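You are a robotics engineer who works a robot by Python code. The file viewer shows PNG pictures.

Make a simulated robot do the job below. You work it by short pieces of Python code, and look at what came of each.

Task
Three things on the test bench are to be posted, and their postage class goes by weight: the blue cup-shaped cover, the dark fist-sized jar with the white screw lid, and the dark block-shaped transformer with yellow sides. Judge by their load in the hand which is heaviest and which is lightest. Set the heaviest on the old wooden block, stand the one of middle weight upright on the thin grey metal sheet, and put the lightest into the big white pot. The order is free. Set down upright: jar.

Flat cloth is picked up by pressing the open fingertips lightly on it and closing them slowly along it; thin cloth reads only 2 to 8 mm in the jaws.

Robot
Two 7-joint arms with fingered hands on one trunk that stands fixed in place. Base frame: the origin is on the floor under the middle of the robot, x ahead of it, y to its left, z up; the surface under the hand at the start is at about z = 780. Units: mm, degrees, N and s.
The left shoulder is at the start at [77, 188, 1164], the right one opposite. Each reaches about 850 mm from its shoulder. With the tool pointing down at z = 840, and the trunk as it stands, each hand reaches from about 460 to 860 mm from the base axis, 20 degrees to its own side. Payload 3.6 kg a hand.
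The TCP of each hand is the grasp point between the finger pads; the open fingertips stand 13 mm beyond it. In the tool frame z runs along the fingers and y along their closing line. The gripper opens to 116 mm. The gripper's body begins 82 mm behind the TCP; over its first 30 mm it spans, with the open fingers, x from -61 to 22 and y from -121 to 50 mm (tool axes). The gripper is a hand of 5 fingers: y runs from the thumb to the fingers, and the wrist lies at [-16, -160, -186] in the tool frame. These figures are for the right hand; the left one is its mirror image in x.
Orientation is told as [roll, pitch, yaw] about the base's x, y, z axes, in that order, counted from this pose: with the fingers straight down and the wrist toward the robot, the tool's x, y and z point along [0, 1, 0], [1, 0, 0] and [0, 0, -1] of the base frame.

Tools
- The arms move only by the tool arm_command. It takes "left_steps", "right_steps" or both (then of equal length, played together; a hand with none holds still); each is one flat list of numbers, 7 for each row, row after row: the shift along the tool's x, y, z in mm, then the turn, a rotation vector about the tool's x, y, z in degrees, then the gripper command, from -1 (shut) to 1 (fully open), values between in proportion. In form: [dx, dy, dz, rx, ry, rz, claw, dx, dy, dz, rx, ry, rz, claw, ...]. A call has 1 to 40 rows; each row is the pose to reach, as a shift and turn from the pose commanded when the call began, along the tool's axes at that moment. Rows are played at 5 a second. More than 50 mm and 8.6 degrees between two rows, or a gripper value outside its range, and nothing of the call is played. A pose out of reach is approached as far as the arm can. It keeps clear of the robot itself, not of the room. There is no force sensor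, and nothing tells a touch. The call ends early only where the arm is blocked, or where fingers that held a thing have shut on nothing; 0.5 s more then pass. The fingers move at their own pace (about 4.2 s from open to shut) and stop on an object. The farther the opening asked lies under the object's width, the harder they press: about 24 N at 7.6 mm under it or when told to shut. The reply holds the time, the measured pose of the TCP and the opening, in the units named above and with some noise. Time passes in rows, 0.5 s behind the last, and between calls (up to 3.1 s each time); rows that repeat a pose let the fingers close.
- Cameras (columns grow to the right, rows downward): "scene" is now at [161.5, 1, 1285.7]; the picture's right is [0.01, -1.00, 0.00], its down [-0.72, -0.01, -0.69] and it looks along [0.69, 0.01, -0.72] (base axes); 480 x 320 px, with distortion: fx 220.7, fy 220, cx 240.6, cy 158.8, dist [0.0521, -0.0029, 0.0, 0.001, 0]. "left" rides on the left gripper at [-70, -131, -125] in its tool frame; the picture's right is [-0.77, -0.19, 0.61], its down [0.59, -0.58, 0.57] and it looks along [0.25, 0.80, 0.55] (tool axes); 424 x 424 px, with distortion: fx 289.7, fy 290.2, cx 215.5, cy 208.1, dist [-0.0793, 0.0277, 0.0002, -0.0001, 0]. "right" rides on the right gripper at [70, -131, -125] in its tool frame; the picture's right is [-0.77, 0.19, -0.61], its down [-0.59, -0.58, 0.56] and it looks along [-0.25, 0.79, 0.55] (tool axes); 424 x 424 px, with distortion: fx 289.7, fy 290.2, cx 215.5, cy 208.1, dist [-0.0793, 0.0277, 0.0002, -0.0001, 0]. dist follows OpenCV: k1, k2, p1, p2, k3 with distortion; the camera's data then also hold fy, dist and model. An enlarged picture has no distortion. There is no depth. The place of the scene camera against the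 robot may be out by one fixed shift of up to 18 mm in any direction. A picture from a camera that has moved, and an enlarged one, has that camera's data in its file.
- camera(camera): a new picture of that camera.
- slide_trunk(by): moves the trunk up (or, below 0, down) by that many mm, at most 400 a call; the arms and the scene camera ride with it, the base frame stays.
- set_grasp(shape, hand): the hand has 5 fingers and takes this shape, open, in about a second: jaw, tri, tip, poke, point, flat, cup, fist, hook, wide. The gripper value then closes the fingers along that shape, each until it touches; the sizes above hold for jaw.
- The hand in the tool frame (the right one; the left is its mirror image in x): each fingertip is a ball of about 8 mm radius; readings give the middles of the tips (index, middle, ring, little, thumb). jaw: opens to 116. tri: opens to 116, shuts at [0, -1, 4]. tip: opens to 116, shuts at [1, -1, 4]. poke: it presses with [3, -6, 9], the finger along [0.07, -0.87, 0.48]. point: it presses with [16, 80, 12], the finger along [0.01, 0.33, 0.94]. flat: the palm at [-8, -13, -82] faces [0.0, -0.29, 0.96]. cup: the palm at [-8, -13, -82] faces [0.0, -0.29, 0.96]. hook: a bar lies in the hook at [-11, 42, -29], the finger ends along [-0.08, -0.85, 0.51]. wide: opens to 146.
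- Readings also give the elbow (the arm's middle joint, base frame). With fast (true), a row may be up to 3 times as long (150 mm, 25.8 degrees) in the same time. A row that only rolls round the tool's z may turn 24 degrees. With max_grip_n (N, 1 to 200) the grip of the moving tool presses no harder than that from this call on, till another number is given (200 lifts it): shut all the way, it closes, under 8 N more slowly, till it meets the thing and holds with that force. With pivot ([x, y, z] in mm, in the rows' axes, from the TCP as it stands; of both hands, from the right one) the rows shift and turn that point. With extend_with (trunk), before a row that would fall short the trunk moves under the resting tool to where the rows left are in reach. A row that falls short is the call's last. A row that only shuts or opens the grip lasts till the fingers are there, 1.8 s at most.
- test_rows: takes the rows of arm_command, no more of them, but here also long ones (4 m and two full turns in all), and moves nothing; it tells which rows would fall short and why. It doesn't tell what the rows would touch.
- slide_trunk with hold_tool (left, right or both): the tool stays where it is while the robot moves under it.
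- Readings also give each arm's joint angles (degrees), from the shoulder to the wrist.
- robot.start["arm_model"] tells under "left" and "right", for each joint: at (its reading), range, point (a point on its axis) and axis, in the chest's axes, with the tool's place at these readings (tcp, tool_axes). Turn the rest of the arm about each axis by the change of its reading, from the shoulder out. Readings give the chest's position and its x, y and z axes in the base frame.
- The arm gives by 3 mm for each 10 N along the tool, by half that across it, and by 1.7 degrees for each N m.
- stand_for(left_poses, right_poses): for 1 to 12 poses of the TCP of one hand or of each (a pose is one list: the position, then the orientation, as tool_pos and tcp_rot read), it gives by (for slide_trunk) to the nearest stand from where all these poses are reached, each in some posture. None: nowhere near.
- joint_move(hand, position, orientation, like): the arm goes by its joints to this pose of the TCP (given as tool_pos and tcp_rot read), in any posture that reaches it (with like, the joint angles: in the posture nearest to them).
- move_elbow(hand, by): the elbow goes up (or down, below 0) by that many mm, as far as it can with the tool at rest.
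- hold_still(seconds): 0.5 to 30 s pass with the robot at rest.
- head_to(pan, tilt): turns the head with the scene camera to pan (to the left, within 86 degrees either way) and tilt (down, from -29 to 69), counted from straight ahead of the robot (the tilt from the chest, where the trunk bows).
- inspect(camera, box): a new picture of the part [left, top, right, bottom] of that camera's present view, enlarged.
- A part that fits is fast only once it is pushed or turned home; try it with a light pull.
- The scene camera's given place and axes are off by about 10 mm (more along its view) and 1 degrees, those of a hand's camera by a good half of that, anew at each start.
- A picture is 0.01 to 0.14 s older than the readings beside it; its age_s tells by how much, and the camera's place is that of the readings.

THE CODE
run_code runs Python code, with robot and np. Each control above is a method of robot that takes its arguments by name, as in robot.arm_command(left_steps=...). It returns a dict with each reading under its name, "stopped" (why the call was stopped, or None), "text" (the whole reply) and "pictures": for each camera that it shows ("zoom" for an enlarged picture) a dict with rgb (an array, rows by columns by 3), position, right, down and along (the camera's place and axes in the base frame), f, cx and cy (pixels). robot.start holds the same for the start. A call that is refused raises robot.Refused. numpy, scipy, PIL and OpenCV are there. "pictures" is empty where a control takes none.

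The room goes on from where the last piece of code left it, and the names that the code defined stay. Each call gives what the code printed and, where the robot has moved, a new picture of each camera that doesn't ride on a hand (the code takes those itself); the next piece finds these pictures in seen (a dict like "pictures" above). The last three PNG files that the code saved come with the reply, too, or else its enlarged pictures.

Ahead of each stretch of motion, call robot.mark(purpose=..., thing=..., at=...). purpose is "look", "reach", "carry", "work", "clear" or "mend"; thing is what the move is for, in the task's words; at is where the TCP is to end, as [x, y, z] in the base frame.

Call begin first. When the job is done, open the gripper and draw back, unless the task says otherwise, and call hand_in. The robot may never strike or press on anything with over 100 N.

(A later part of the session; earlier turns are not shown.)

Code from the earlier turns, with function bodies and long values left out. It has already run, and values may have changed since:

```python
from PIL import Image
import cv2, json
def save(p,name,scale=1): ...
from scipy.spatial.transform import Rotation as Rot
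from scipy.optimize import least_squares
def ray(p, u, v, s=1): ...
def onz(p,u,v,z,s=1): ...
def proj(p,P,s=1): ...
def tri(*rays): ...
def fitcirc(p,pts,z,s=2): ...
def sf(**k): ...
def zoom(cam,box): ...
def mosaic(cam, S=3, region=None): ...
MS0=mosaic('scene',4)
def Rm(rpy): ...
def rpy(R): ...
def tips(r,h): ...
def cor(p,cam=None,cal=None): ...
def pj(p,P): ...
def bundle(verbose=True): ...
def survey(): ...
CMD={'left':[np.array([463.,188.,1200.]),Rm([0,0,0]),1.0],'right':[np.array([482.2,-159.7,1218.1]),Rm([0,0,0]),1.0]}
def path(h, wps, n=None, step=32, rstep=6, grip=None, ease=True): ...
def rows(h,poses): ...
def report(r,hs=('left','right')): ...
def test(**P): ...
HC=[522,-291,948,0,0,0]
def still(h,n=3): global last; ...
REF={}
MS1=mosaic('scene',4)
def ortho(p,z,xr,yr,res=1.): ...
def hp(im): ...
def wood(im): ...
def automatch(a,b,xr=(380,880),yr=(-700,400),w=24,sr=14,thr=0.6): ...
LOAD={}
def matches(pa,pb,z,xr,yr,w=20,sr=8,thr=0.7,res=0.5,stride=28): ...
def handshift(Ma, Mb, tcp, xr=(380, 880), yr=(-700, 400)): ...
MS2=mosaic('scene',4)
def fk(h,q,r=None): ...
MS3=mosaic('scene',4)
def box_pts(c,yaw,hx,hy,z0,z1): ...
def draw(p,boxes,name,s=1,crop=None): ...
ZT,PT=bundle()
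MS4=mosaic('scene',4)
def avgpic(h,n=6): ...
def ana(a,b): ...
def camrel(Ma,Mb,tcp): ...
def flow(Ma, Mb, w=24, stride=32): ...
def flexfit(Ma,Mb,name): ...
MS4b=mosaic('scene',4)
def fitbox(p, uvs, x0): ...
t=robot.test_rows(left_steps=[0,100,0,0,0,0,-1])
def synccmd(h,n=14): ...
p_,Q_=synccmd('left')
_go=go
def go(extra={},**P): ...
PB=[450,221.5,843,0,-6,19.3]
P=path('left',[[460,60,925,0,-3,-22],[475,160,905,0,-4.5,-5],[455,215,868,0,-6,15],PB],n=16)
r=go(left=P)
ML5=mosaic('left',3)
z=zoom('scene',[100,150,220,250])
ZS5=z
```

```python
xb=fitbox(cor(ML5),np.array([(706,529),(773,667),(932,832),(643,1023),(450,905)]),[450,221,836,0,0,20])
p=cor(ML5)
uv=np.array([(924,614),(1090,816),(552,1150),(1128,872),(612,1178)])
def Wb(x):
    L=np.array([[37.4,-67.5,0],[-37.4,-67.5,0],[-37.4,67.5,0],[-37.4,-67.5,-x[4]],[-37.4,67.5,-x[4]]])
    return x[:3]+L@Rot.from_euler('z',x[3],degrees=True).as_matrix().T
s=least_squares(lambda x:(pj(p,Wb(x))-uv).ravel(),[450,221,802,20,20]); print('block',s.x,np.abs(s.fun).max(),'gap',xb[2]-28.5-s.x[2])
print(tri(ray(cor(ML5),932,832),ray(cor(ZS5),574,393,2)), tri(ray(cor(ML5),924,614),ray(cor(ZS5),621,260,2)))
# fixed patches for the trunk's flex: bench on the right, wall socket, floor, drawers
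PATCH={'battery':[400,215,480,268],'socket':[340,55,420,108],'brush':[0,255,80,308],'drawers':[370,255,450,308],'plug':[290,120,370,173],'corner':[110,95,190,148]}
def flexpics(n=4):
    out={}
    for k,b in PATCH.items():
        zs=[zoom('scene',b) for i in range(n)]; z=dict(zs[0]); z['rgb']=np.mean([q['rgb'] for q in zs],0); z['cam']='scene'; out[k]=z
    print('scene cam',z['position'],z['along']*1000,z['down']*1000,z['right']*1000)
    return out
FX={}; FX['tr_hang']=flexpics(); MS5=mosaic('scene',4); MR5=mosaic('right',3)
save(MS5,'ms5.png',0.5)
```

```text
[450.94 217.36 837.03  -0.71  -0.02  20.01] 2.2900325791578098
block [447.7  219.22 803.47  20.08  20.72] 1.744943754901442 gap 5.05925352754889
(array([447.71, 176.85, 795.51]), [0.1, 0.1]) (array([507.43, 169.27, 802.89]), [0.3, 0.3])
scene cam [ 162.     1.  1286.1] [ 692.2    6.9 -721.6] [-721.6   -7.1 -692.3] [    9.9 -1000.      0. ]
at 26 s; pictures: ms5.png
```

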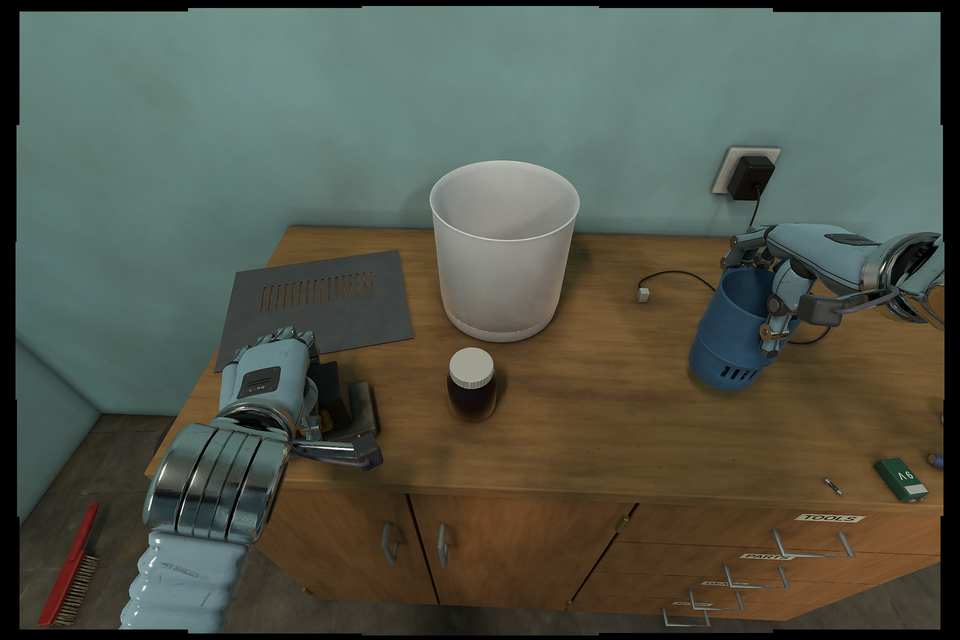

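```python
PB2=[447.8,222.8,837,0,-6,19.3]
robot.mark(purpose='carry',thing='dark block-shaped transformer',at=PB2[:3])
r=go(left=path('left',[PB2],n=3))
robot.mark(purpose='clear',thing='dark block-shaped transformer',at=PB2[:3])
r=go(left=[(CMD['left'][0],CMD['left'][1],0.85)])
FX['tr_off']=flexpics(); MS6=mosaic('scene',4); MR6=mosaic('right',3); ML6=mosaic('left',3)
print('left hand'); handshift(ML5,ML6,np.array(PB[:3],float))
print('right hand'); handshift(MR5,MR6,np.array(HC[:3],float))
print('scene'); handshift(MS5,MS6,np.array([35.,0,1154]))
save(ML6,'ml6.png',0.7)
```

```text
t 26.8 stopped None chest [34.7, -0.7, 1154.4] [0.993, -0.0002, -0.1183]
  left [449.4, 220.0, 838.6] [-0.2, -6.2, 19.1] err [ 1.6 -2.8  1.6] [-0.2  -0.22  0.2 ] w 86.8 q [-0.2, 12.7, -9.6, 139.7, -16.6, -83.8, 29.9] elbow [46.9, 255.2, 842.6]
t 28.4 stopped None chest [34.3, -0.6, 1154.3] [0.993, 0.0002, -0.118]
  left [447.9, 221.9, 837.1] [-0.3, -5.9, 19.2] err [ 0.1 -0.9  0.1] [ 0.1  -0.31  0.1 ] w 106.2 q [-0.7, 12.7, -9.5, 139.4, -16.6, -83.2, 30.1] elbow [42.4, 255.3, 851.7]
scene cam [ 161.3    0.8 1286.3] [ 692.7    7.1 -721.2] [-721.2   -7.1 -692.7] [  10.1 -999.9   -0.2]
left hand
137 shift [-3.4   1.75 -4.83] turn mdeg [ -2.35 -47.21  30.93] sd [0.02 0.03 0.02] [9.25 5.82 5.63]
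right hand
498 shift [-0.32  0.01  0.12] turn mdeg [  8.82 -35.48  28.92] sd [0.01 0.01 0.01] [1.37 2.28 0.99]
scene
1036 shift [-0.59 -0.31 -0.02] turn mdeg [ 16.85 -34.28  11.38] sd [0.01 0.01 0.01] [0.73 1.15 0.52]
at 28 s; pictures: scene, ml6.png
```

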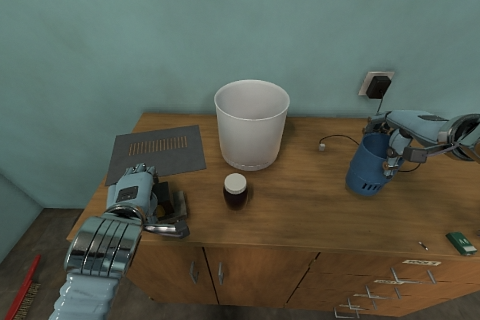

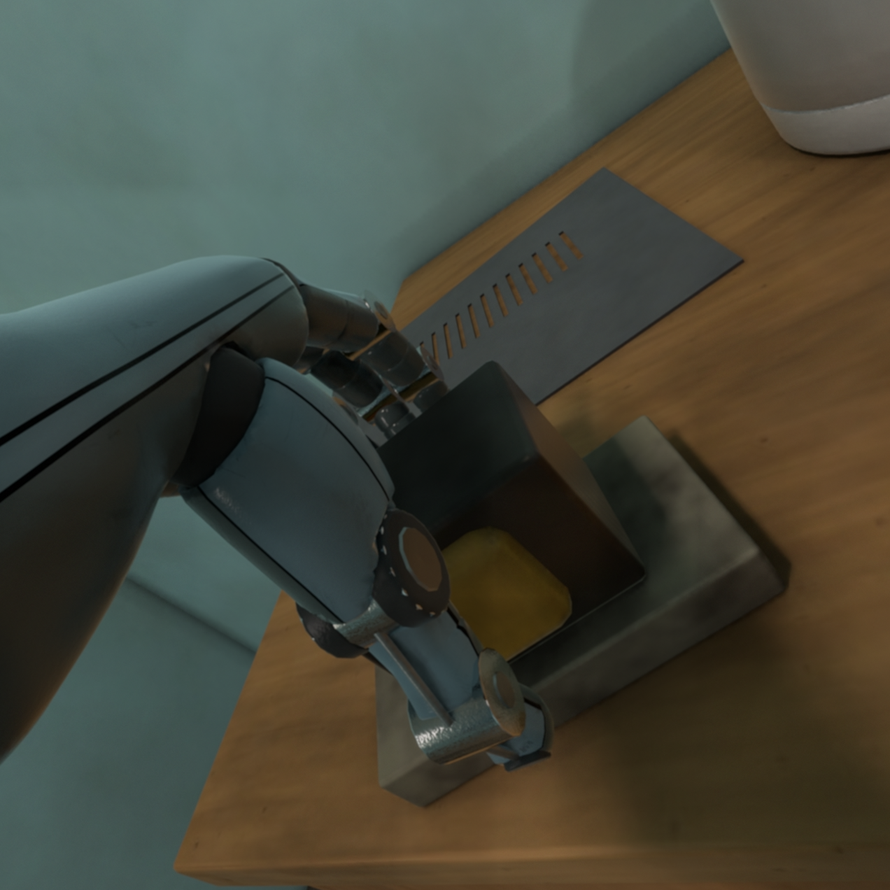

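```python
HJ=[491.5,24,905,0,0,-25]
P=path('left',[[452,224,885,0,-6,17],[478,150,915,0,-3,-2],HJ],n=13)
P=[(p,Q,0.85 if i<4 else max(0.65,0.85-0.04*(i-3))) for i,(p,Q,g) in enumerate(P)]
robot.mark(purpose='reach',thing='dark jar with the white screw lid',at=[491.5,24,833])
r=go(left=P)
REF['jar']=still('left',1)
FX['jar0']=flexpics(6); MS7=mosaic('scene',4); MR7=mosaic('right',3); ML7=mosaic('left',3)
save(ML7,'ml7.png'); save(MS7,'ms7.png',0.6)
```

```text
Traceback (most recent call last):
  File "code30", line 6, in <module>
    r=go(left=P)
  File "code27", line 17, in go
    if 'every row is in reach' not in t: raise RuntimeError(t['text'])
                                         ^^^^^^^^^^^^^^^^^^^^^^^^^^^^^
RuntimeError: left hand would fall short: row 3, 4, 5 (row 3: joint 4 at its end (1 is at the shoulder); short by 6.0 mm and 0.0 degrees; another posture of the arm reaches the last pose; with extend_with the robot looks for a place from which the rows are in reach)
left fingertips at the last pose, as now bent (base frame): [[543.0, -10.0, 900.0], [552.0, 7.0, 900.0], [560.0, 23.0, 906.0], [568.0, 37.0, 923.0], [436.0, 50.0, 901.0]]
at 28 s; pictures: scene
```

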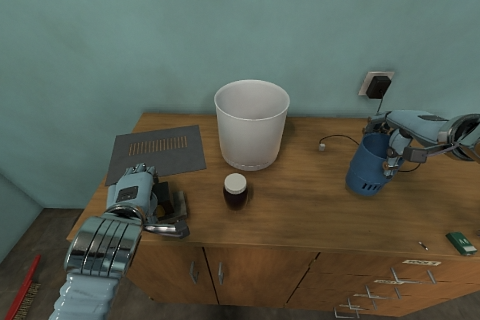

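```python
P=path('left',[[454,224,882,0,3,17],[488,160,908,0,3,0],HJ],n=13)
P=[(p,Q,0.85 if i<4 else max(0.65,0.85-0.04*(i-3))) for i,(p,Q,g) in enumerate(P)]
for p,Q,g in P: print(p,rpy(Q),'thumb',p+Q@[0,-62,4])
r=go(left=P)
REF['jar']=still('left',1)
FX['jar0']=flexpics(6); MS7=mosaic('scene',4); MR7=mosaic('right',3); ML7=mosaic('left',3)
save(ML7,'ml7.png'); save(MS7,'ms7.png',0.6)
```

```text
[448.7  223.53 851.91] [-0.   -2.63 19.07] thumb [390.34 203.36 845.07]
[450.55 223.91 867.21] [-0.    0.79 18.38] thumb [391.66 204.35 864.06]
[453.54 224.   880.72] [ 0.    2.96 17.18] thumb [394.19 205.65 879.93]
[460.08 219.02 890.67] [-0.    3.   14.72] thumb [400.   203.23 889.92]
[472.53 201.13 900.26] [0.   3.   9.77] thumb [411.31 190.59 899.51]
[484.83 174.85 906.83] [0.   3.   3.42] thumb [422.82 171.15 906.08]
[488.62 149.47 908.  ] [ 0.    2.96 -2.34] thumb [426.54 152.   907.21]
[489.79 124.14 907.92] [-0.    2.65 -7.6 ] thumb [428.21 132.35 906.79]
[490.59  99.23 907.64] [ -0.     2.13 -12.36] thumb [429.92 112.52 905.95]
[491.08  76.4  907.16] [  0.     1.54 -16.44] thumb [431.53  93.97 904.82]
[491.34  56.56 906.52] [ -0.     0.97 -19.8 ] thumb [432.95  77.58 903.57]
[491.47  39.51 905.8 ] [  0.     0.47 -22.57] thumb [434.19  63.32 902.3 ]
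[491.5  24.  905. ] [  0.   0. -25.] thumb [435.31  50.2  901.  ]
t 32.0 stopped None chest [36.6, -0.9, 1154.1] [0.9929, 0.0, -0.1187]
  left [491.8, 25.3, 904.4] [-0.1, -0.2, -24.8] err [ 0.3  1.3 -0.6] [-0.2 -0.1 -0.2] w 96.1 q [28.3, 12.0, -16.4, 130.2, 15.2, -96.2, 12.0] elbow [202.4, 231.7, 876.2]
t 32.5 stopped None chest [36.6, -0.9, 1154.1] [0.9929, 0.0, -0.1186]
  left [491.9, 25.4, 904.3] [-0.1, -0.1, -24.8] err [ 0.4  1.4 -0.7] [-0.1 -0.1 -0.2] w 96.1 q [28.3, 12.1, -16.4, 130.2, 15.2, -96.2, 12.0] elbow [202.4, 231.7, 876.2]
scene cam [ 161.6    0.7 1285.5] [ 692.6    7.1 -721.3] [-721.2   -7.  -692.7] [    9.9 -1000.     -0.3]
at 33 s; pictures: scene, ml7.png, ms7.png
```

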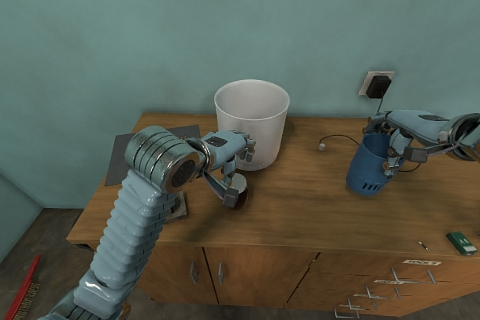

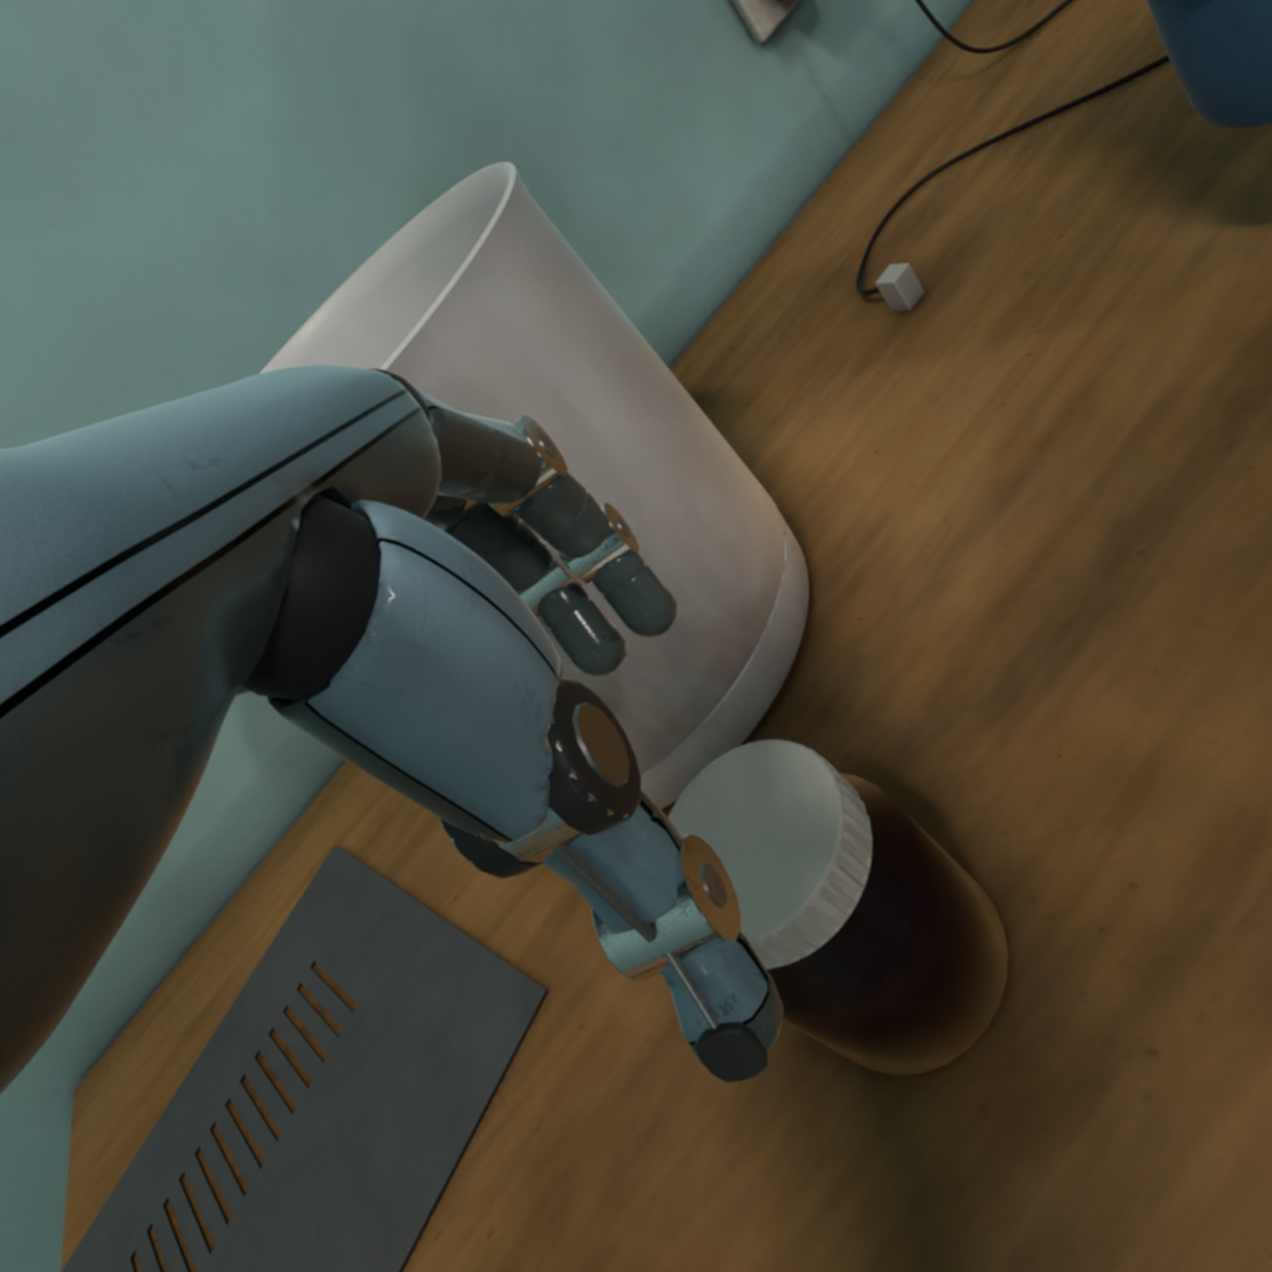

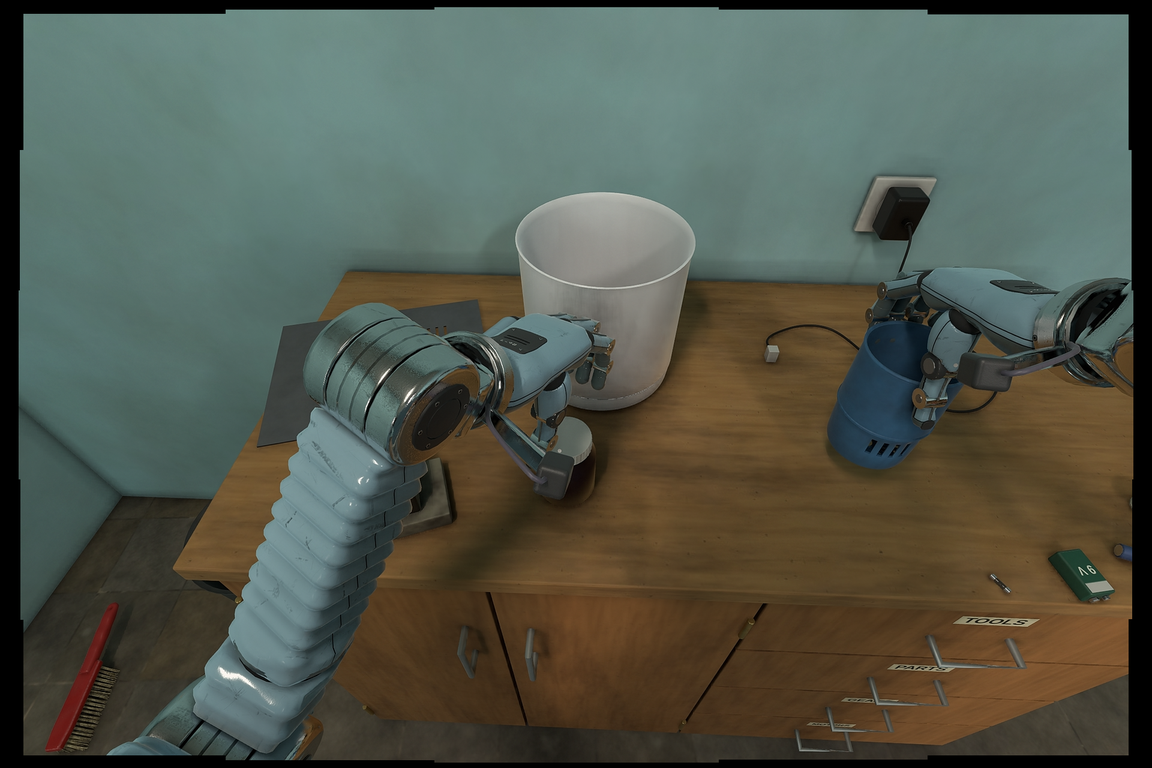

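```python
q,e=fitcirc(cor(ML7),[(672,808),(700,770),(740,746),(775,739),(815,755),(838,800),(836,850),(810,900),(775,930)],870,1); print(q,e)
assert np.linalg.norm(q[:2]-[491.7,25.3])<4
GJ=[490.5,22,834,0,0,-25]
robot.mark(purpose='reach',thing='dark jar with the white screw lid',at=GJ[:3])
P=path('left',[GJ],n=5,grip=0.55)
P.append((P[-1][0],P[-1][1],-1.0))
r=go(left=P,extra=dict(max_grip_n=15))
print(r['left_fingertips'])
jar_before=avgpic('left'); Image.fromarray(jar_before).save('hl.png')
ZG_jar=zoom('left',[150,170,330,350]); ZG_jar['cam']='left'; save(ZG_jar,'zh.png',2)
```

```text
[492.28  25.08  26.79] 0.308661454984847
t 35.8 stopped None chest [36.5, -0.9, 1154.1] [0.9929, 0.0, -0.1185]
  left [490.8, 21.0, 836.1] [-0.1, -0.4, -24.9] err [ 0.3 -1.   2.1] [-0.4 -0.1 -0.1] w 64.4 q [19.3, 12.8, -20.7, 125.1, 11.4, -82.2, 10.3] elbow [154.0, 244.8, 858.7]
[[-8.6, 34.5, 5.0], [10.1, 36.8, 5.0], [27.8, 30.5, 0.1], [43.1, 32.6, -15.6], [0.1, -43.1, 5.3]]
at 36 s; pictures: scene, hl.png, zh.png
```

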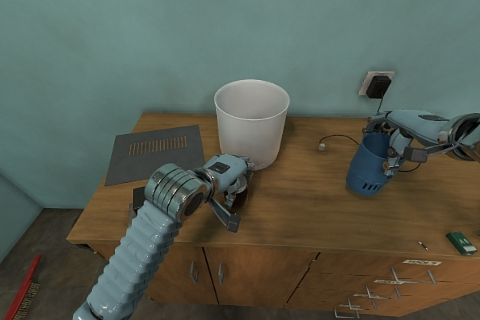

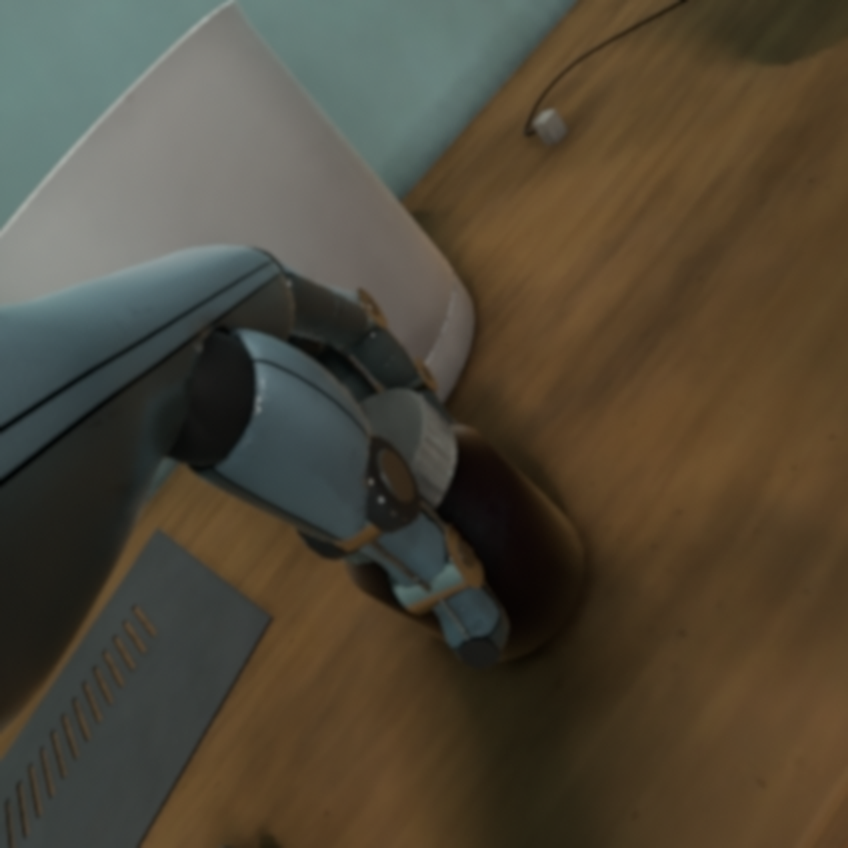

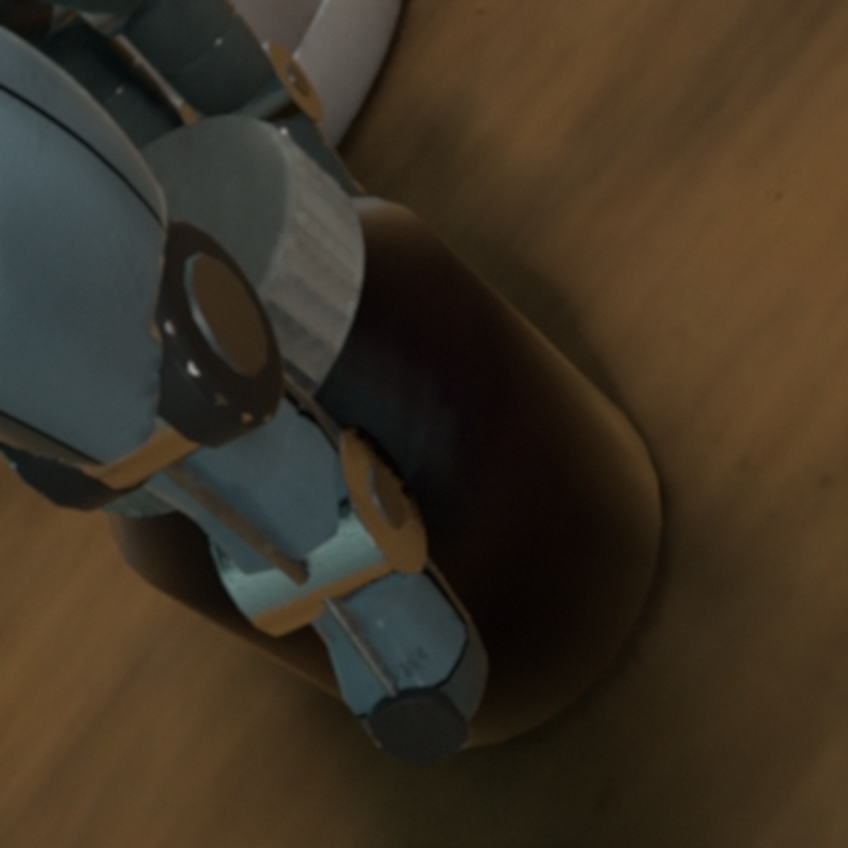

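```python
robot.mark(purpose='work',thing='dark jar with the white screw lid (lift to weigh it)',at=HJ[:3])
r=go(left=path('left',[HJ],n=6))
LOAD['jar']=still('left',1)
print(last['left_fingertips'])
FX['jar1']=flexpics(6); MS8=mosaic('scene',4); MR8=mosaic('right',3); ML8=mosaic('left',3)
print('left hand'); handshift(ML7,ML8,np.array(HJ[:3],float))
print('right hand'); handshift(MR7,MR8,np.array(HC[:3],float))
print('scene'); handshift(MS7,MS8,np.array([35.,0,1154]))
jar_after=avgpic('left'); Image.fromarray(ana(jar_before,jar_after)).save('d1.png')
save(ML8,'ml8.png')
```

```text
t 37.5 stopped None chest [36.6, -0.9, 1154.3] [0.9929, 0.0, -0.1186]
  left [491.6, 24.2, 904.0] [-0.2, -0.3, -24.8] err [ 0.1  0.2 -1. ] [-0.3 -0.2 -0.2] w 61.3 q [28.7, 13.4, -17.5, 130.2, 15.7, -95.7, 13.8] elbow [209.6, 241.7, 876.4]
t 38.0 stopped None chest [36.7, -0.9, 1154.3] [0.9929, 0.0, -0.1186]
  left [492.1, 24.1, 904.4] [-0.2, -0.3, -24.8] err [ 0.6  0.1 -0.6] [-0.3 -0.2 -0.2] w 61.3 q [28.8, 13.4, -17.4, 130.2, 15.8, -95.8, 13.7] elbow [208.3, 238.9, 877.5]
[[-8.1, 32.4, 4.5], [10.0, 35.2, 4.6], [28.2, 29.8, -0.8], [43.0, 31.7, -15.6], [-0.4, -42.4, 6.6]]
scene cam [ 161.7    0.6 1285.7] [ 692.5    7.1 -721.3] [-721.3   -6.9 -692.6] [    9.9 -1000.     -0.3]
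left hand
488 shift [ 0.07 -1.4   0.28] turn mdeg [-9.19 13.51 -2.48] sd [0.02 0.02 0.03] [3.41 6.06 2.46]
right hand
505 shift [ 0.08 -0.03 -0.06] turn mdeg [4.93 0.1  0.1 ] sd [0.01 0.01 0.01] [1.19 1.96 0.84]
scene
952 shift [0.04 0.02 0.12] turn mdeg [-1.51  2.62 -3.59] sd [0.01 0.01 0.01] [0.73 1.1  0.5 ]
at 38 s; pictures: scene, d1.png, ml8.png
```

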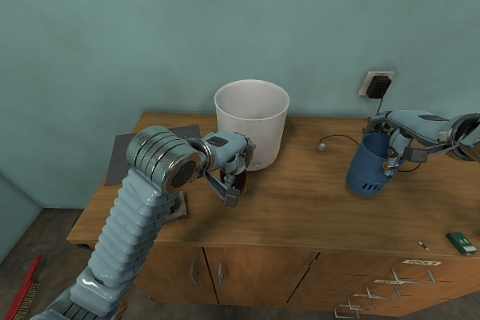

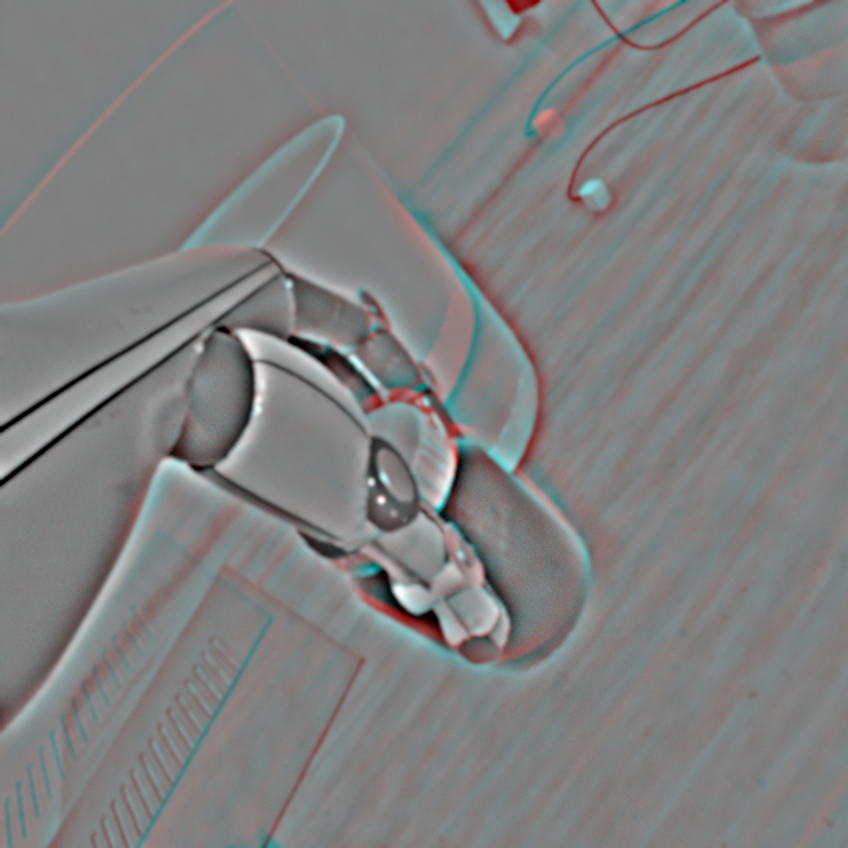

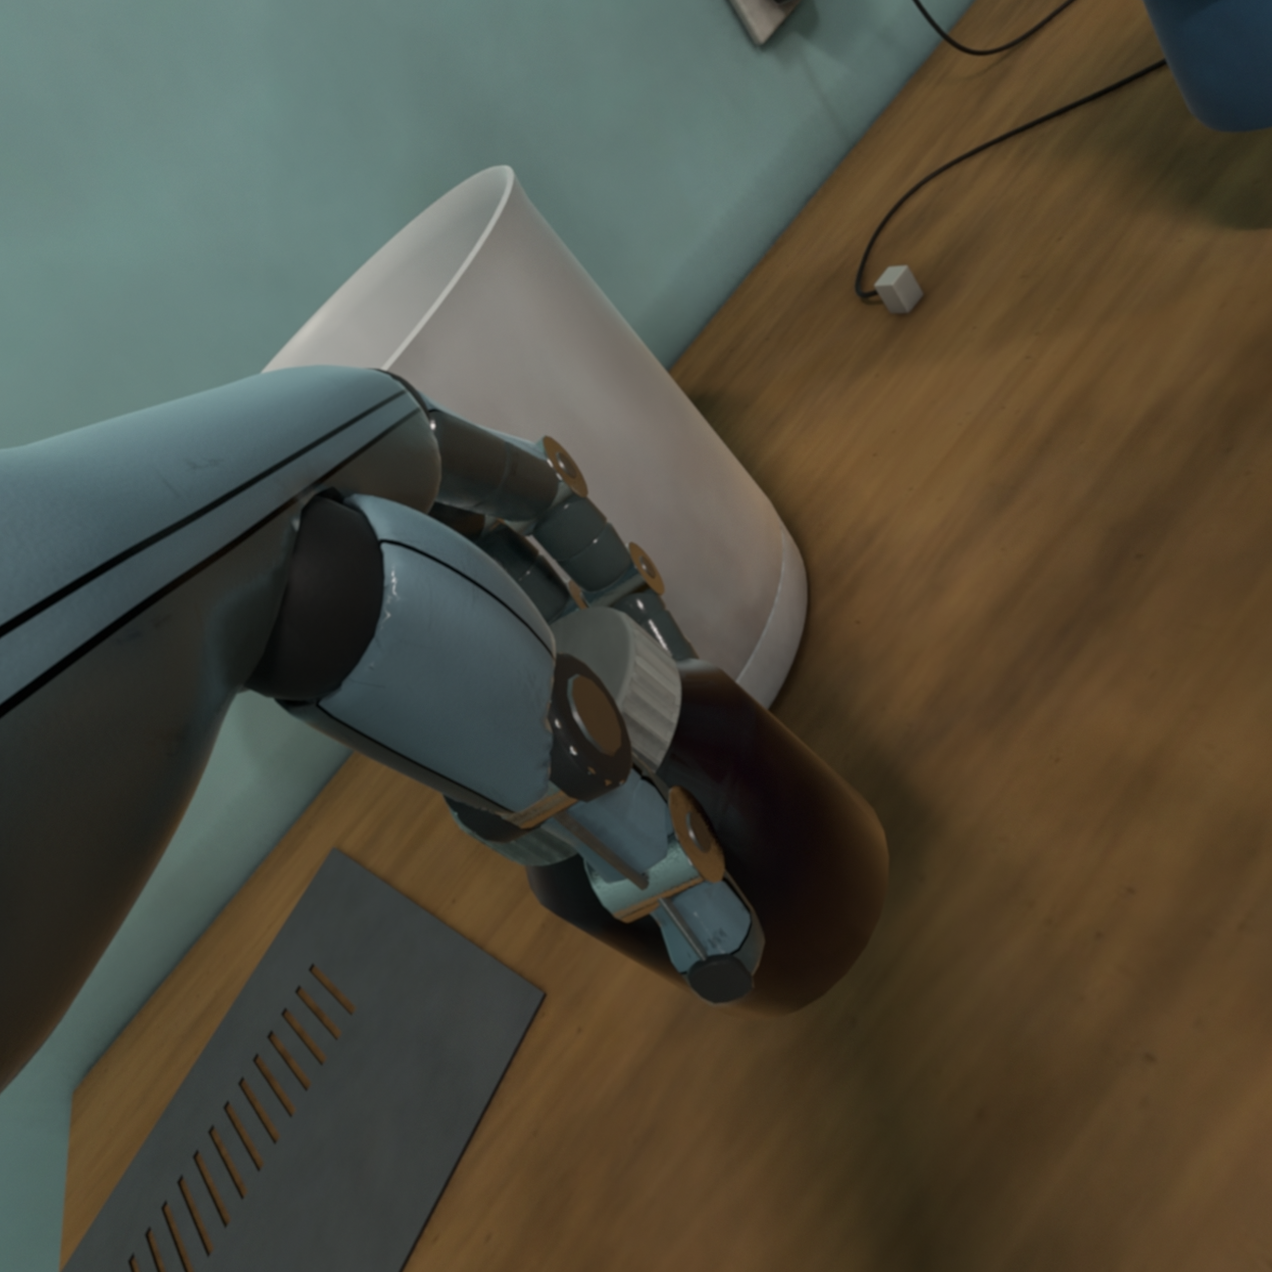

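```python
from scipy import ndimage as ndi
def depthpts(p):
    H,W=p['rgb'].shape[:2]; u,v=np.meshgrid(np.arange(W),np.arange(H))
    d=((u-p['cx'])/p['f'])[...,None]*p['right']+((v-p['cy'])/p['f'])[...,None]*p['down']+p['along']; o=p['position']
    t=np.full((H,W),1e9)
    def put(tt,ok):
        m=ok&(tt>0)&(tt<t); t[m]=tt[m]
    put((0-o[2])/d[...,2],True); put((905-o[0])/d[...,0],True)
    tt=(ZT-o[2])/d[...,2]; P=o+tt[...,None]*d; put(tt,(P[...,0]>376)&(P[...,1]<415)&(P[...,1]>-716))
    tt=(395-o[0])/d[...,0]; P=o+tt[...,None]*d; put(tt,(P[...,2]<ZT)&(P[...,1]<400)&(P[...,1]>-700))
    tt=(640-o[0])/d[...,0]; P=o+tt[...,None]*d; put(tt,(P[...,2]<1020)&(P[...,1]<95)&(P[...,1]>-115))
    return o+t[...,None]*d
CC=np.array([550.,-100,782.])
def direct(pairs,B=40,s1=1.0,s2=4.0):
    # per-block normal equations of a photometric fit of the camera's rigid motion (um at CC, mdeg)
    blocks=[]
    for Ma,Mb,excl in pairs:
        p=cor(Ma); P=depthpts(p); uv0=pj(p,P); F=[]
        for k in range(6):
            e=np.zeros(3); e[k%3]=1
            dP=-(e*0.001 if k<3 else np.cross(e*np.radians(1e-3),P-CC)); F.append((pj(p,P+dP)-uv0).astype(np.float32))
        F=np.stack(F,-1)
        f=lambda im:(lambda g:ndi.gaussian_filter(g,s1)-ndi.gaussian_filter(g,s2))(np.log(np.asarray(im,float).mean(2)+10))
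        ok=(np.asarray(Ma['rgb']).max(2)>0)
        for x0,y0,x1,y1 in excl: ok[y0:y1,x0:x1]=False
        if Ma['cam']!='scene': ok&=wood(Ma['rgb'])&wood(Mb['rgb'])
        ok=ndi.binary_erosion(ndi.binary_closing(ok,iterations=2),iterations=10)
        blocks.append((f(Ma['rgb']),ndi.spline_filter(f(Mb['rgb'])),F,ok,uv0))
    x=np.zeros(6)
    for it in range(3):
        Hs=[];gs=[];loc=[]
        for n,(a,bs,F,ok,uv0) in enumerate(blocks):
            uv=uv0+F@x; b=ndi.map_coordinates(bs,[uv[...,1],uv[...,0]],prefilter=False,mode='nearest')
            k=np.array([1,-8,0,8,-1])/12
            Ja=ndi.correlate1d(a,k,1)[...,None]*F[...,0,:]+ndi.correlate1d(a,k,0)[...,None]*F[...,1,:]
            Jb=ndi.correlate1d(b,k,1)[...,None]*F[...,0,:]+ndi.correlate1d(b,k,0)[...,None]*F[...,1,:]
            for i in range(0,a.shape[0]-B+1,B):
                for j in range(0,a.shape[1]-B+1,B):
                    s=np.s_[i:i+B,j:j+B]; m=ok[s]
                    if m.mean()<0.6: continue
                    aa,bb=a[s][m],b[s][m]
                    if np.corrcoef(aa,bb)[0,1]<0.6: continue
                    e=aa-bb; w=1/np.var(e); A1,A2=Ja[s][m],Jb[s][m]
                    Hs.append(w*(A1.T@A2+A2.T@A1)/2); gs.append(w*((A1+A2)/2).T@e); loc.append((n,i,j))
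        Hs=np.array(Hs);gs=np.array(gs); gs=gs+Hs@x; x=np.linalg.solve(Hs.sum(0),gs.sum(0))
    return Hs,gs,np.array(loc)
def solve(D,M=np.eye(6),name=''):
    Hs,gs,_=D; rng=np.random.default_rng(0)
    f=lambda i:np.linalg.solve(M.T@Hs[i].sum(0)@M,M.T@gs[i].sum(0))
    x=f(np.arange(len(gs))); sd=np.std([f(rng.integers(0,len(gs),len(gs))) for _ in range(200)],0)
    print(f'{name:22s}',len(gs),x,'+-',sd); return x
RH=[1360,430,1920,820]
D={}
D['cov']=direct([(MS1,MS2,[[150,0,600,330],[1200,430,1920,870]])])
D['jar']=direct([(MS7,MS8,[RH,[480,480,1060,900],[150,900,720,1280],[400,780,800,960]])])
D['tr_off']=direct([(MS5,MS6,[RH,[190,630,800,980],[150,950,560,1280]])])
D['tr_on']=direct([(MS3,MS4,[RH,[0,590,1320,1010],[1100,950,1280,1130]])])
D['null']=direct([(MS4,MS4b,[RH,[0,590,1320,1010],[1100,950,1280,1130]])])
D['across']=direct([(MS2,MS3,[RH,[150,0,600,330],[0,590,1320,1010],[1100,950,1280,1130]])])
D['out']=direct([(MS0,MS1,[[150,0,600,330],[1380,0,1730,240],RH])])
D['jarFX']=direct([(FX['jar0'][k],FX['jar1'][k],{'plug':[[300,0,480,320]],'corner':[[0,120,480,320]],'brush':[[260,0,480,320]]}.get(k,[])) for k in PATCH])
D['trFX']=direct([(FX['tr_hang'][k],FX['tr_off'][k],{'plug':[[300,0,480,320]],'brush':[[260,0,480,320]]}.get(k,[])) for k in PATCH])
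D['jarR']=direct([(MR7,MR8,[])]); D['trR']=direct([(MR5,MR6,[])])
X={k:solve(v,name=k) for k,v in D.items()}
```

```text
cov                    825 [ 23.78 -27.15 -29.87   1.88   1.66  -0.01] +- [0.94 0.99 1.11 0.13 0.15 0.11]
jar                    593 [  4.95 -27.76 141.4    1.57   5.19  -0.71] +- [1.95 1.6  3.2  0.22 0.34 0.21]
tr_off                 650 [-392.87  -90.52  295.95   15.27  -30.01    9.62] +- [3.72 3.56 4.11 0.54 0.61 0.6 ]
tr_on                  495 [ 38.52 -36.74 581.72   6.59  24.04   4.94] +- [6.25 3.69 9.   0.47 0.87 0.57]
null                   536 [ 0.32  0.57 -0.13 -0.14  0.1  -0.05] +- [0.68 0.55 0.74 0.06 0.1  0.05]
across                 449 [ 321.97 -133.17 -991.88    8.51    0.19    1.67] +- [6.73 5.52 9.33 0.51 0.86 0.62]
out                    821 [-304.77  146.83  975.36    7.01   -1.84   24.05] +- [4.11 3.13 7.18 0.55 0.61 0.46]
jarFX                  388 [  6.78 -32.7  129.65   1.51   5.68  -0.35] +- [1.7  2.51 2.37 0.19 0.22 0.12]
trFX                   437 [-389.21  -79.32  324.38   16.85  -26.4     8.55] +- [3.56 6.62 3.84 0.44 1.04 0.65]
jarR                   302 [ 88.81  -1.94 -33.91   4.93   4.47  -1.15] +- [6.88 3.6  9.04 0.92 1.17 0.92]
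trR                    302 [-361.27   62.03  228.45   12.84  -33.67   32.63] +- [6.43 3.07 8.33 0.9  1.08 0.87]
at 38 s; pictures: none, as the robot has not moved
```

```python
ZJ=zoom('left',[160,190,310,340]); ZJ['cam']='left'
def bright(p,name,s=2,g=0.55):
    im=cv2.resize(np.asarray(p['rgb']).astype('uint8'),None,fx=s,fy=s,interpolation=cv2.INTER_CUBIC); Image.fromarray((255*(im/255.)**g).astype('uint8')).save(name)
bright(ZJ,'zh.png')
ZJS=zoom('scene',[200,145,280,198]); ZJS['cam']='scene'; bright(ZJS,'zs.png')
save(MR8,'mr8.png',0.6)
```

```text
at 38 s; pictures: zh.png, zs.png, mr8.png
```

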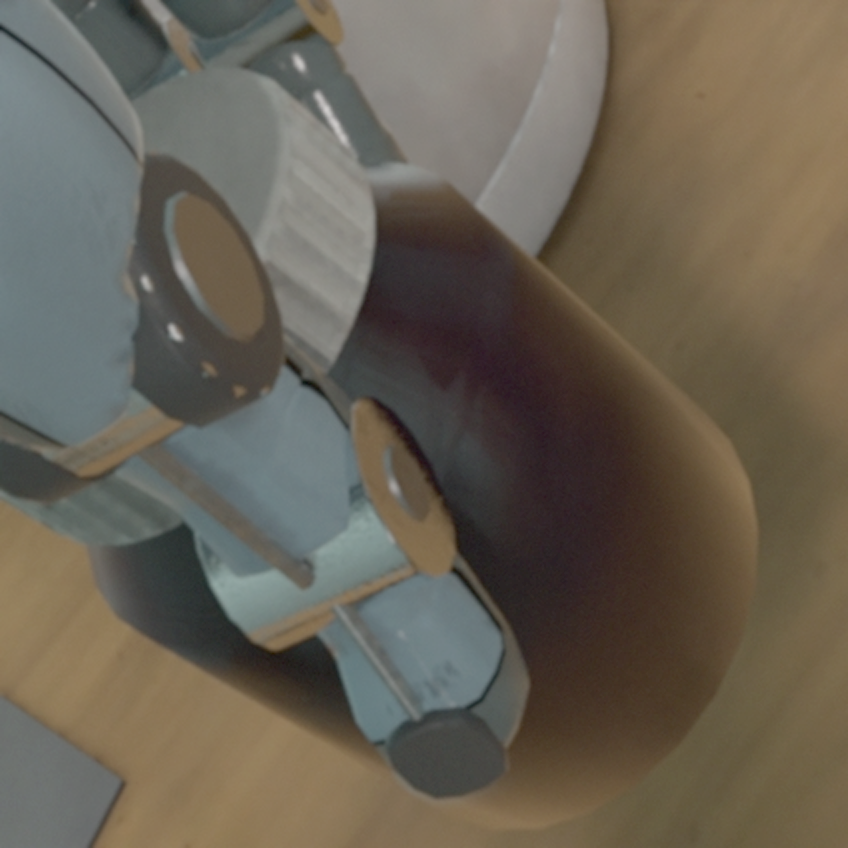

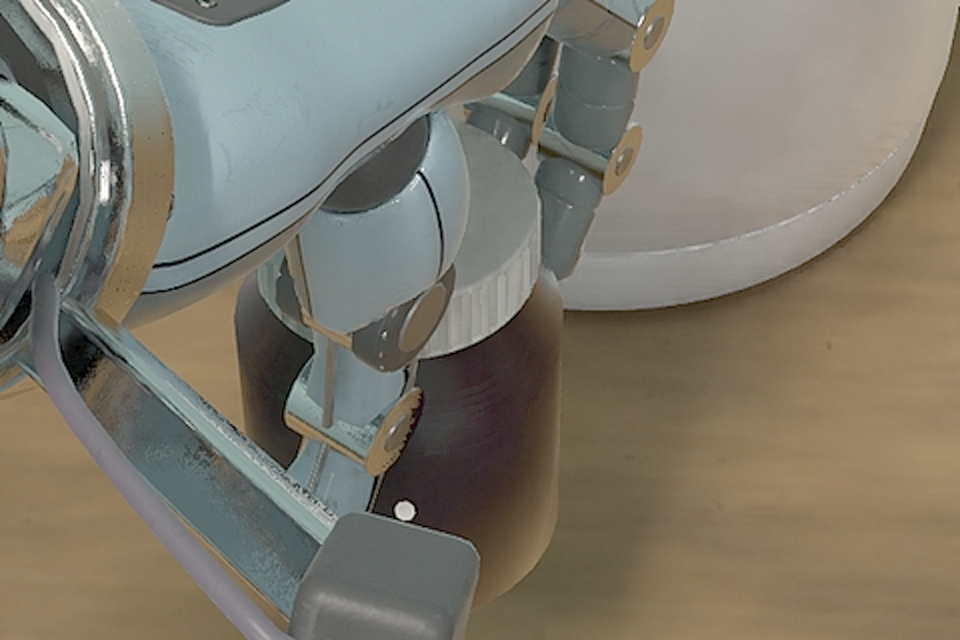

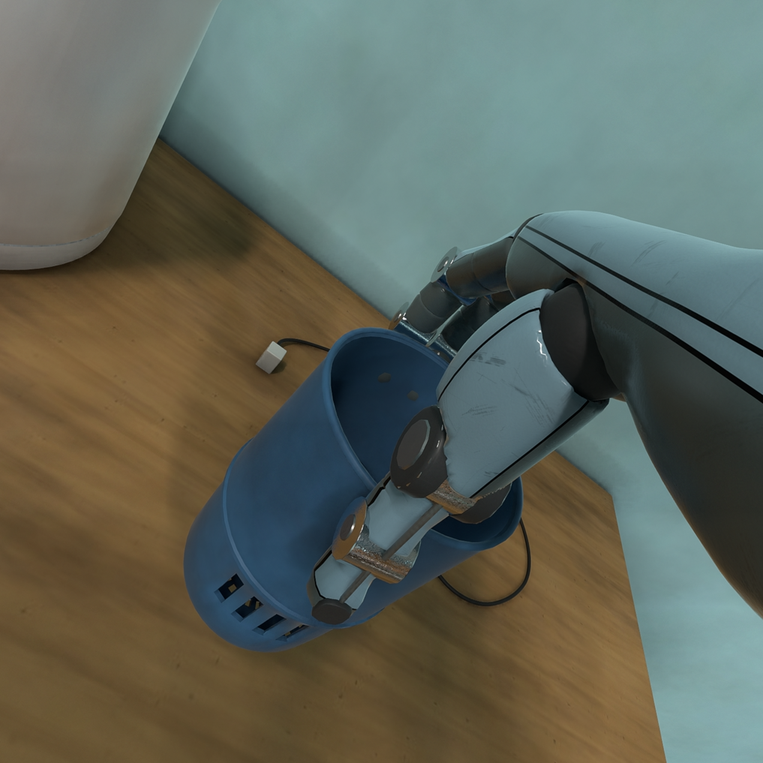

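```python
def fitcyl(obs,x0,Rb):
    # obs: (picture, scale, kind, points); kind = 'side' or (height, radius) of a ring
    RY=[(k,ray(cor(p),u,v,s)) for p,s,k,pts in obs for u,v in pts]
    def res(x):
        a=np.array([np.tan(np.radians(x[3])),np.tan(np.radians(x[4])),1]); a/=np.linalg.norm(a); out=[]
        for k,(o,d) in RY:
            if k=='side':
                n=np.cross(a,d); out.append(abs((o-x[:3])@n)/np.linalg.norm(n)-Rb)
            else:
                c=x[:3]+a*k[0]; P=o+d*((c-o)@a)/(d@a); out.append((np.linalg.norm(P-c)-k[1])*0.7)
        return out
    s=least_squares(res,x0); print('base',s.x[:3],'lean x,y',s.x[3:],'max',np.abs(s.fun).max(),'rms',s.fun.std()); return s.x
LT,LB,BT=(87.6,26.7),(75,26.8),(3,31.6)
fitcyl([(ML7,1,LT,[(672,808),(700,770),(740,746),(775,739),(838,800),(836,850),(810,900)]),(ML7,1,LB,[(871,850),(858,900),(825,945),(785,967)]),
 (ML7,1,'side',[(890,795),(970,876),(790,1022),(850,1058)]),(ML7,1,BT,[(1007,950),(990,1022),(945,1064),(900,1075)])],[492,25,782,0,0],31.7)
xj=fitcyl([(ZJ,2,LT,[(135,100),(180,73),(225,66),(280,140),(268,205)]),(ZJ,2,LB,[(376,235),(362,305),(332,367),(120,546),(178,527)]),
 (ZJ,2,'side',[(480,213),(560,282),(690,397),(135,629),(230,683),(360,757)]),(ZJ,2,BT,[(758,550),(735,660),(675,750),(590,812),(520,829)]),
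 (ZJS,2,'side',[(562,320),(557,490),(236,330),(244,420)])],[492,25,852,0,0],31.7)
Qm=Rm(last['left_tcp_rot']); a=np.array([np.tan(np.radians(xj[3])),np.tan(np.radians(xj[4])),1]); a/=np.linalg.norm(a)
jar_base_t=Qm.T@(xj[:3]-last['left_tool_pos']); jar_ax_t=Qm.T@a; print(jar_base_t,jar_ax_t)
s=least_squares(lambda e:(Rm([e[0],e[1],0])@jar_ax_t)[:2],[0,0]); print('roll,pitch',s.x, Rm([*s.x,0])@jar_base_t); jar_rp=s.x
print('slots',[onz(cor(MS0),u,v,ZT+2) for u,v in [(524,623),(747,587),(742,544),(530,575)]])
```

```text
base [491.62  24.45 783.97] lean x,y [-0.87  0.51] max 0.5684909140182846 rms 0.3232966505517458
base [489.57  27.71 848.61] lean x,y [2.66 0.95] max 1.6006151177654964 rms 0.7052233110847203
[ 2.41 -4.11 55.76] [ 0.03  0.04 -1.  ]
roll,pitch [ 1.78 -2.32] [ -1.85   4.14 -55.78]
slots [array([650.99, 376.83, 784.37]), array([701.24, 204.32, 784.37]), array([756.85, 220.42, 784.37]), array([708.36, 393.77, 784.37])]
at 38 s; pictures: none, as the robot has not moved
```

```python
xj=fitcyl([(ZJ,2,LT,[(135,100),(180,73),(225,66),(280,140),(268,205)]),(ZJ,2,LB,[(376,235),(362,305),(332,367),(120,546),(178,527)]),
 (ZJ,2,'side',[(480,213),(560,282),(690,397),(135,629),(230,683),(360,757)]),(ZJ,2,BT,[(758,550),(735,660),(675,750),(590,812),(520,829)])],[492,25,852,0,0],31.7)
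a=np.array([np.tan(np.radians(xj[3])),np.tan(np.radians(xj[4])),1]); a/=np.linalg.norm(a)
jar_base_t=Qm.T@(xj[:3]-last['left_tool_pos']); jar_ax_t=Qm.T@a
jar_rp=least_squares(lambda e:(Rm([e[0],e[1],0])@jar_ax_t)[:2],[0,0]).x; off=Rm([*jar_rp,0])@jar_base_t; print(jar_rp,off)
assert np.abs(jar_rp).max()<8 and -60<off[2]<-50
PS=[641,272,ZT+2+56+5,*jar_rp,0]
P=path('left',[[535,130,912,*(jar_rp*.4),-17],[622,255,885,*jar_rp,-3],PS],n=14)
robot.mark(purpose='carry',thing='dark jar with the white screw lid',at=[641,272,840])
r=go(left=P)
print(r['left_fingertips'])
```

```text
base [489.7   26.82 848.21] lean x,y [2.86 1.43] max 1.469630947103464 rms 0.5001034245854016
[ 2.29 -2.29] [ -1.36   3.91 -56.16]
t 41.3 stopped None chest [36.7, -0.7, 1154.3] [0.9929, 0.0, -0.1186]
  left [641.2, 272.8, 845.1] [2.3, -2.2, -0.1] err [ 0.2   0.8  -0.27] [0.09 0.   0.1 ] w 61.3 q [29.2, 24.9, 4.1, 98.4, 17.5, -70.8, 6.8] elbow [213.0, 308.1, 904.7]
[[-8.1, 32.4, 4.5], [10.0, 35.2, 4.6], [28.2, 29.8, -0.8], [43.0, 31.7, -15.6], [-0.4, -42.4, 6.6]]
at 41 s; pictures: scene
```

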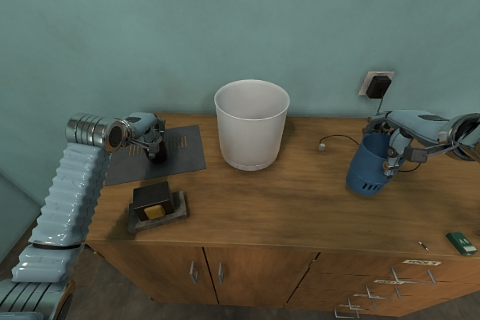

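```python
LOAD['jar2']=still('left',1)
FX['jar_hang']=flexpics(6); MS9=mosaic('scene',4); MR9=mosaic('right',3); ML9=mosaic('left',3)
save(ML9,'ml9.png'); save(MS9,'ms9.png')
ZJS2=zoom('scene',[115,120,195,173]); ZJS2['cam']='scene'; bright(ZJS2,'zs.png')
```

```text
t 41.8 stopped None chest [36.7, -0.7, 1154.3] [0.9929, 0.0, -0.1187]
  left [641.2, 272.7, 845.1] [2.3, -2.2, -0.1] err [ 0.2   0.7  -0.27] [0.09 0.   0.1 ] w 61.3 q [29.1, 24.9, 4.1, 98.5, 17.5, -70.8, 6.8] elbow [213.0, 308.1, 904.7]
scene cam [ 161.8    0.9 1285.7] [ 692.5    6.9 -721.4] [-721.4   -7.1 -692.5] [    9.9 -1000.     -0.1]
at 42 s; pictures: scene, ml9.png, ms9.png, zs.png
```

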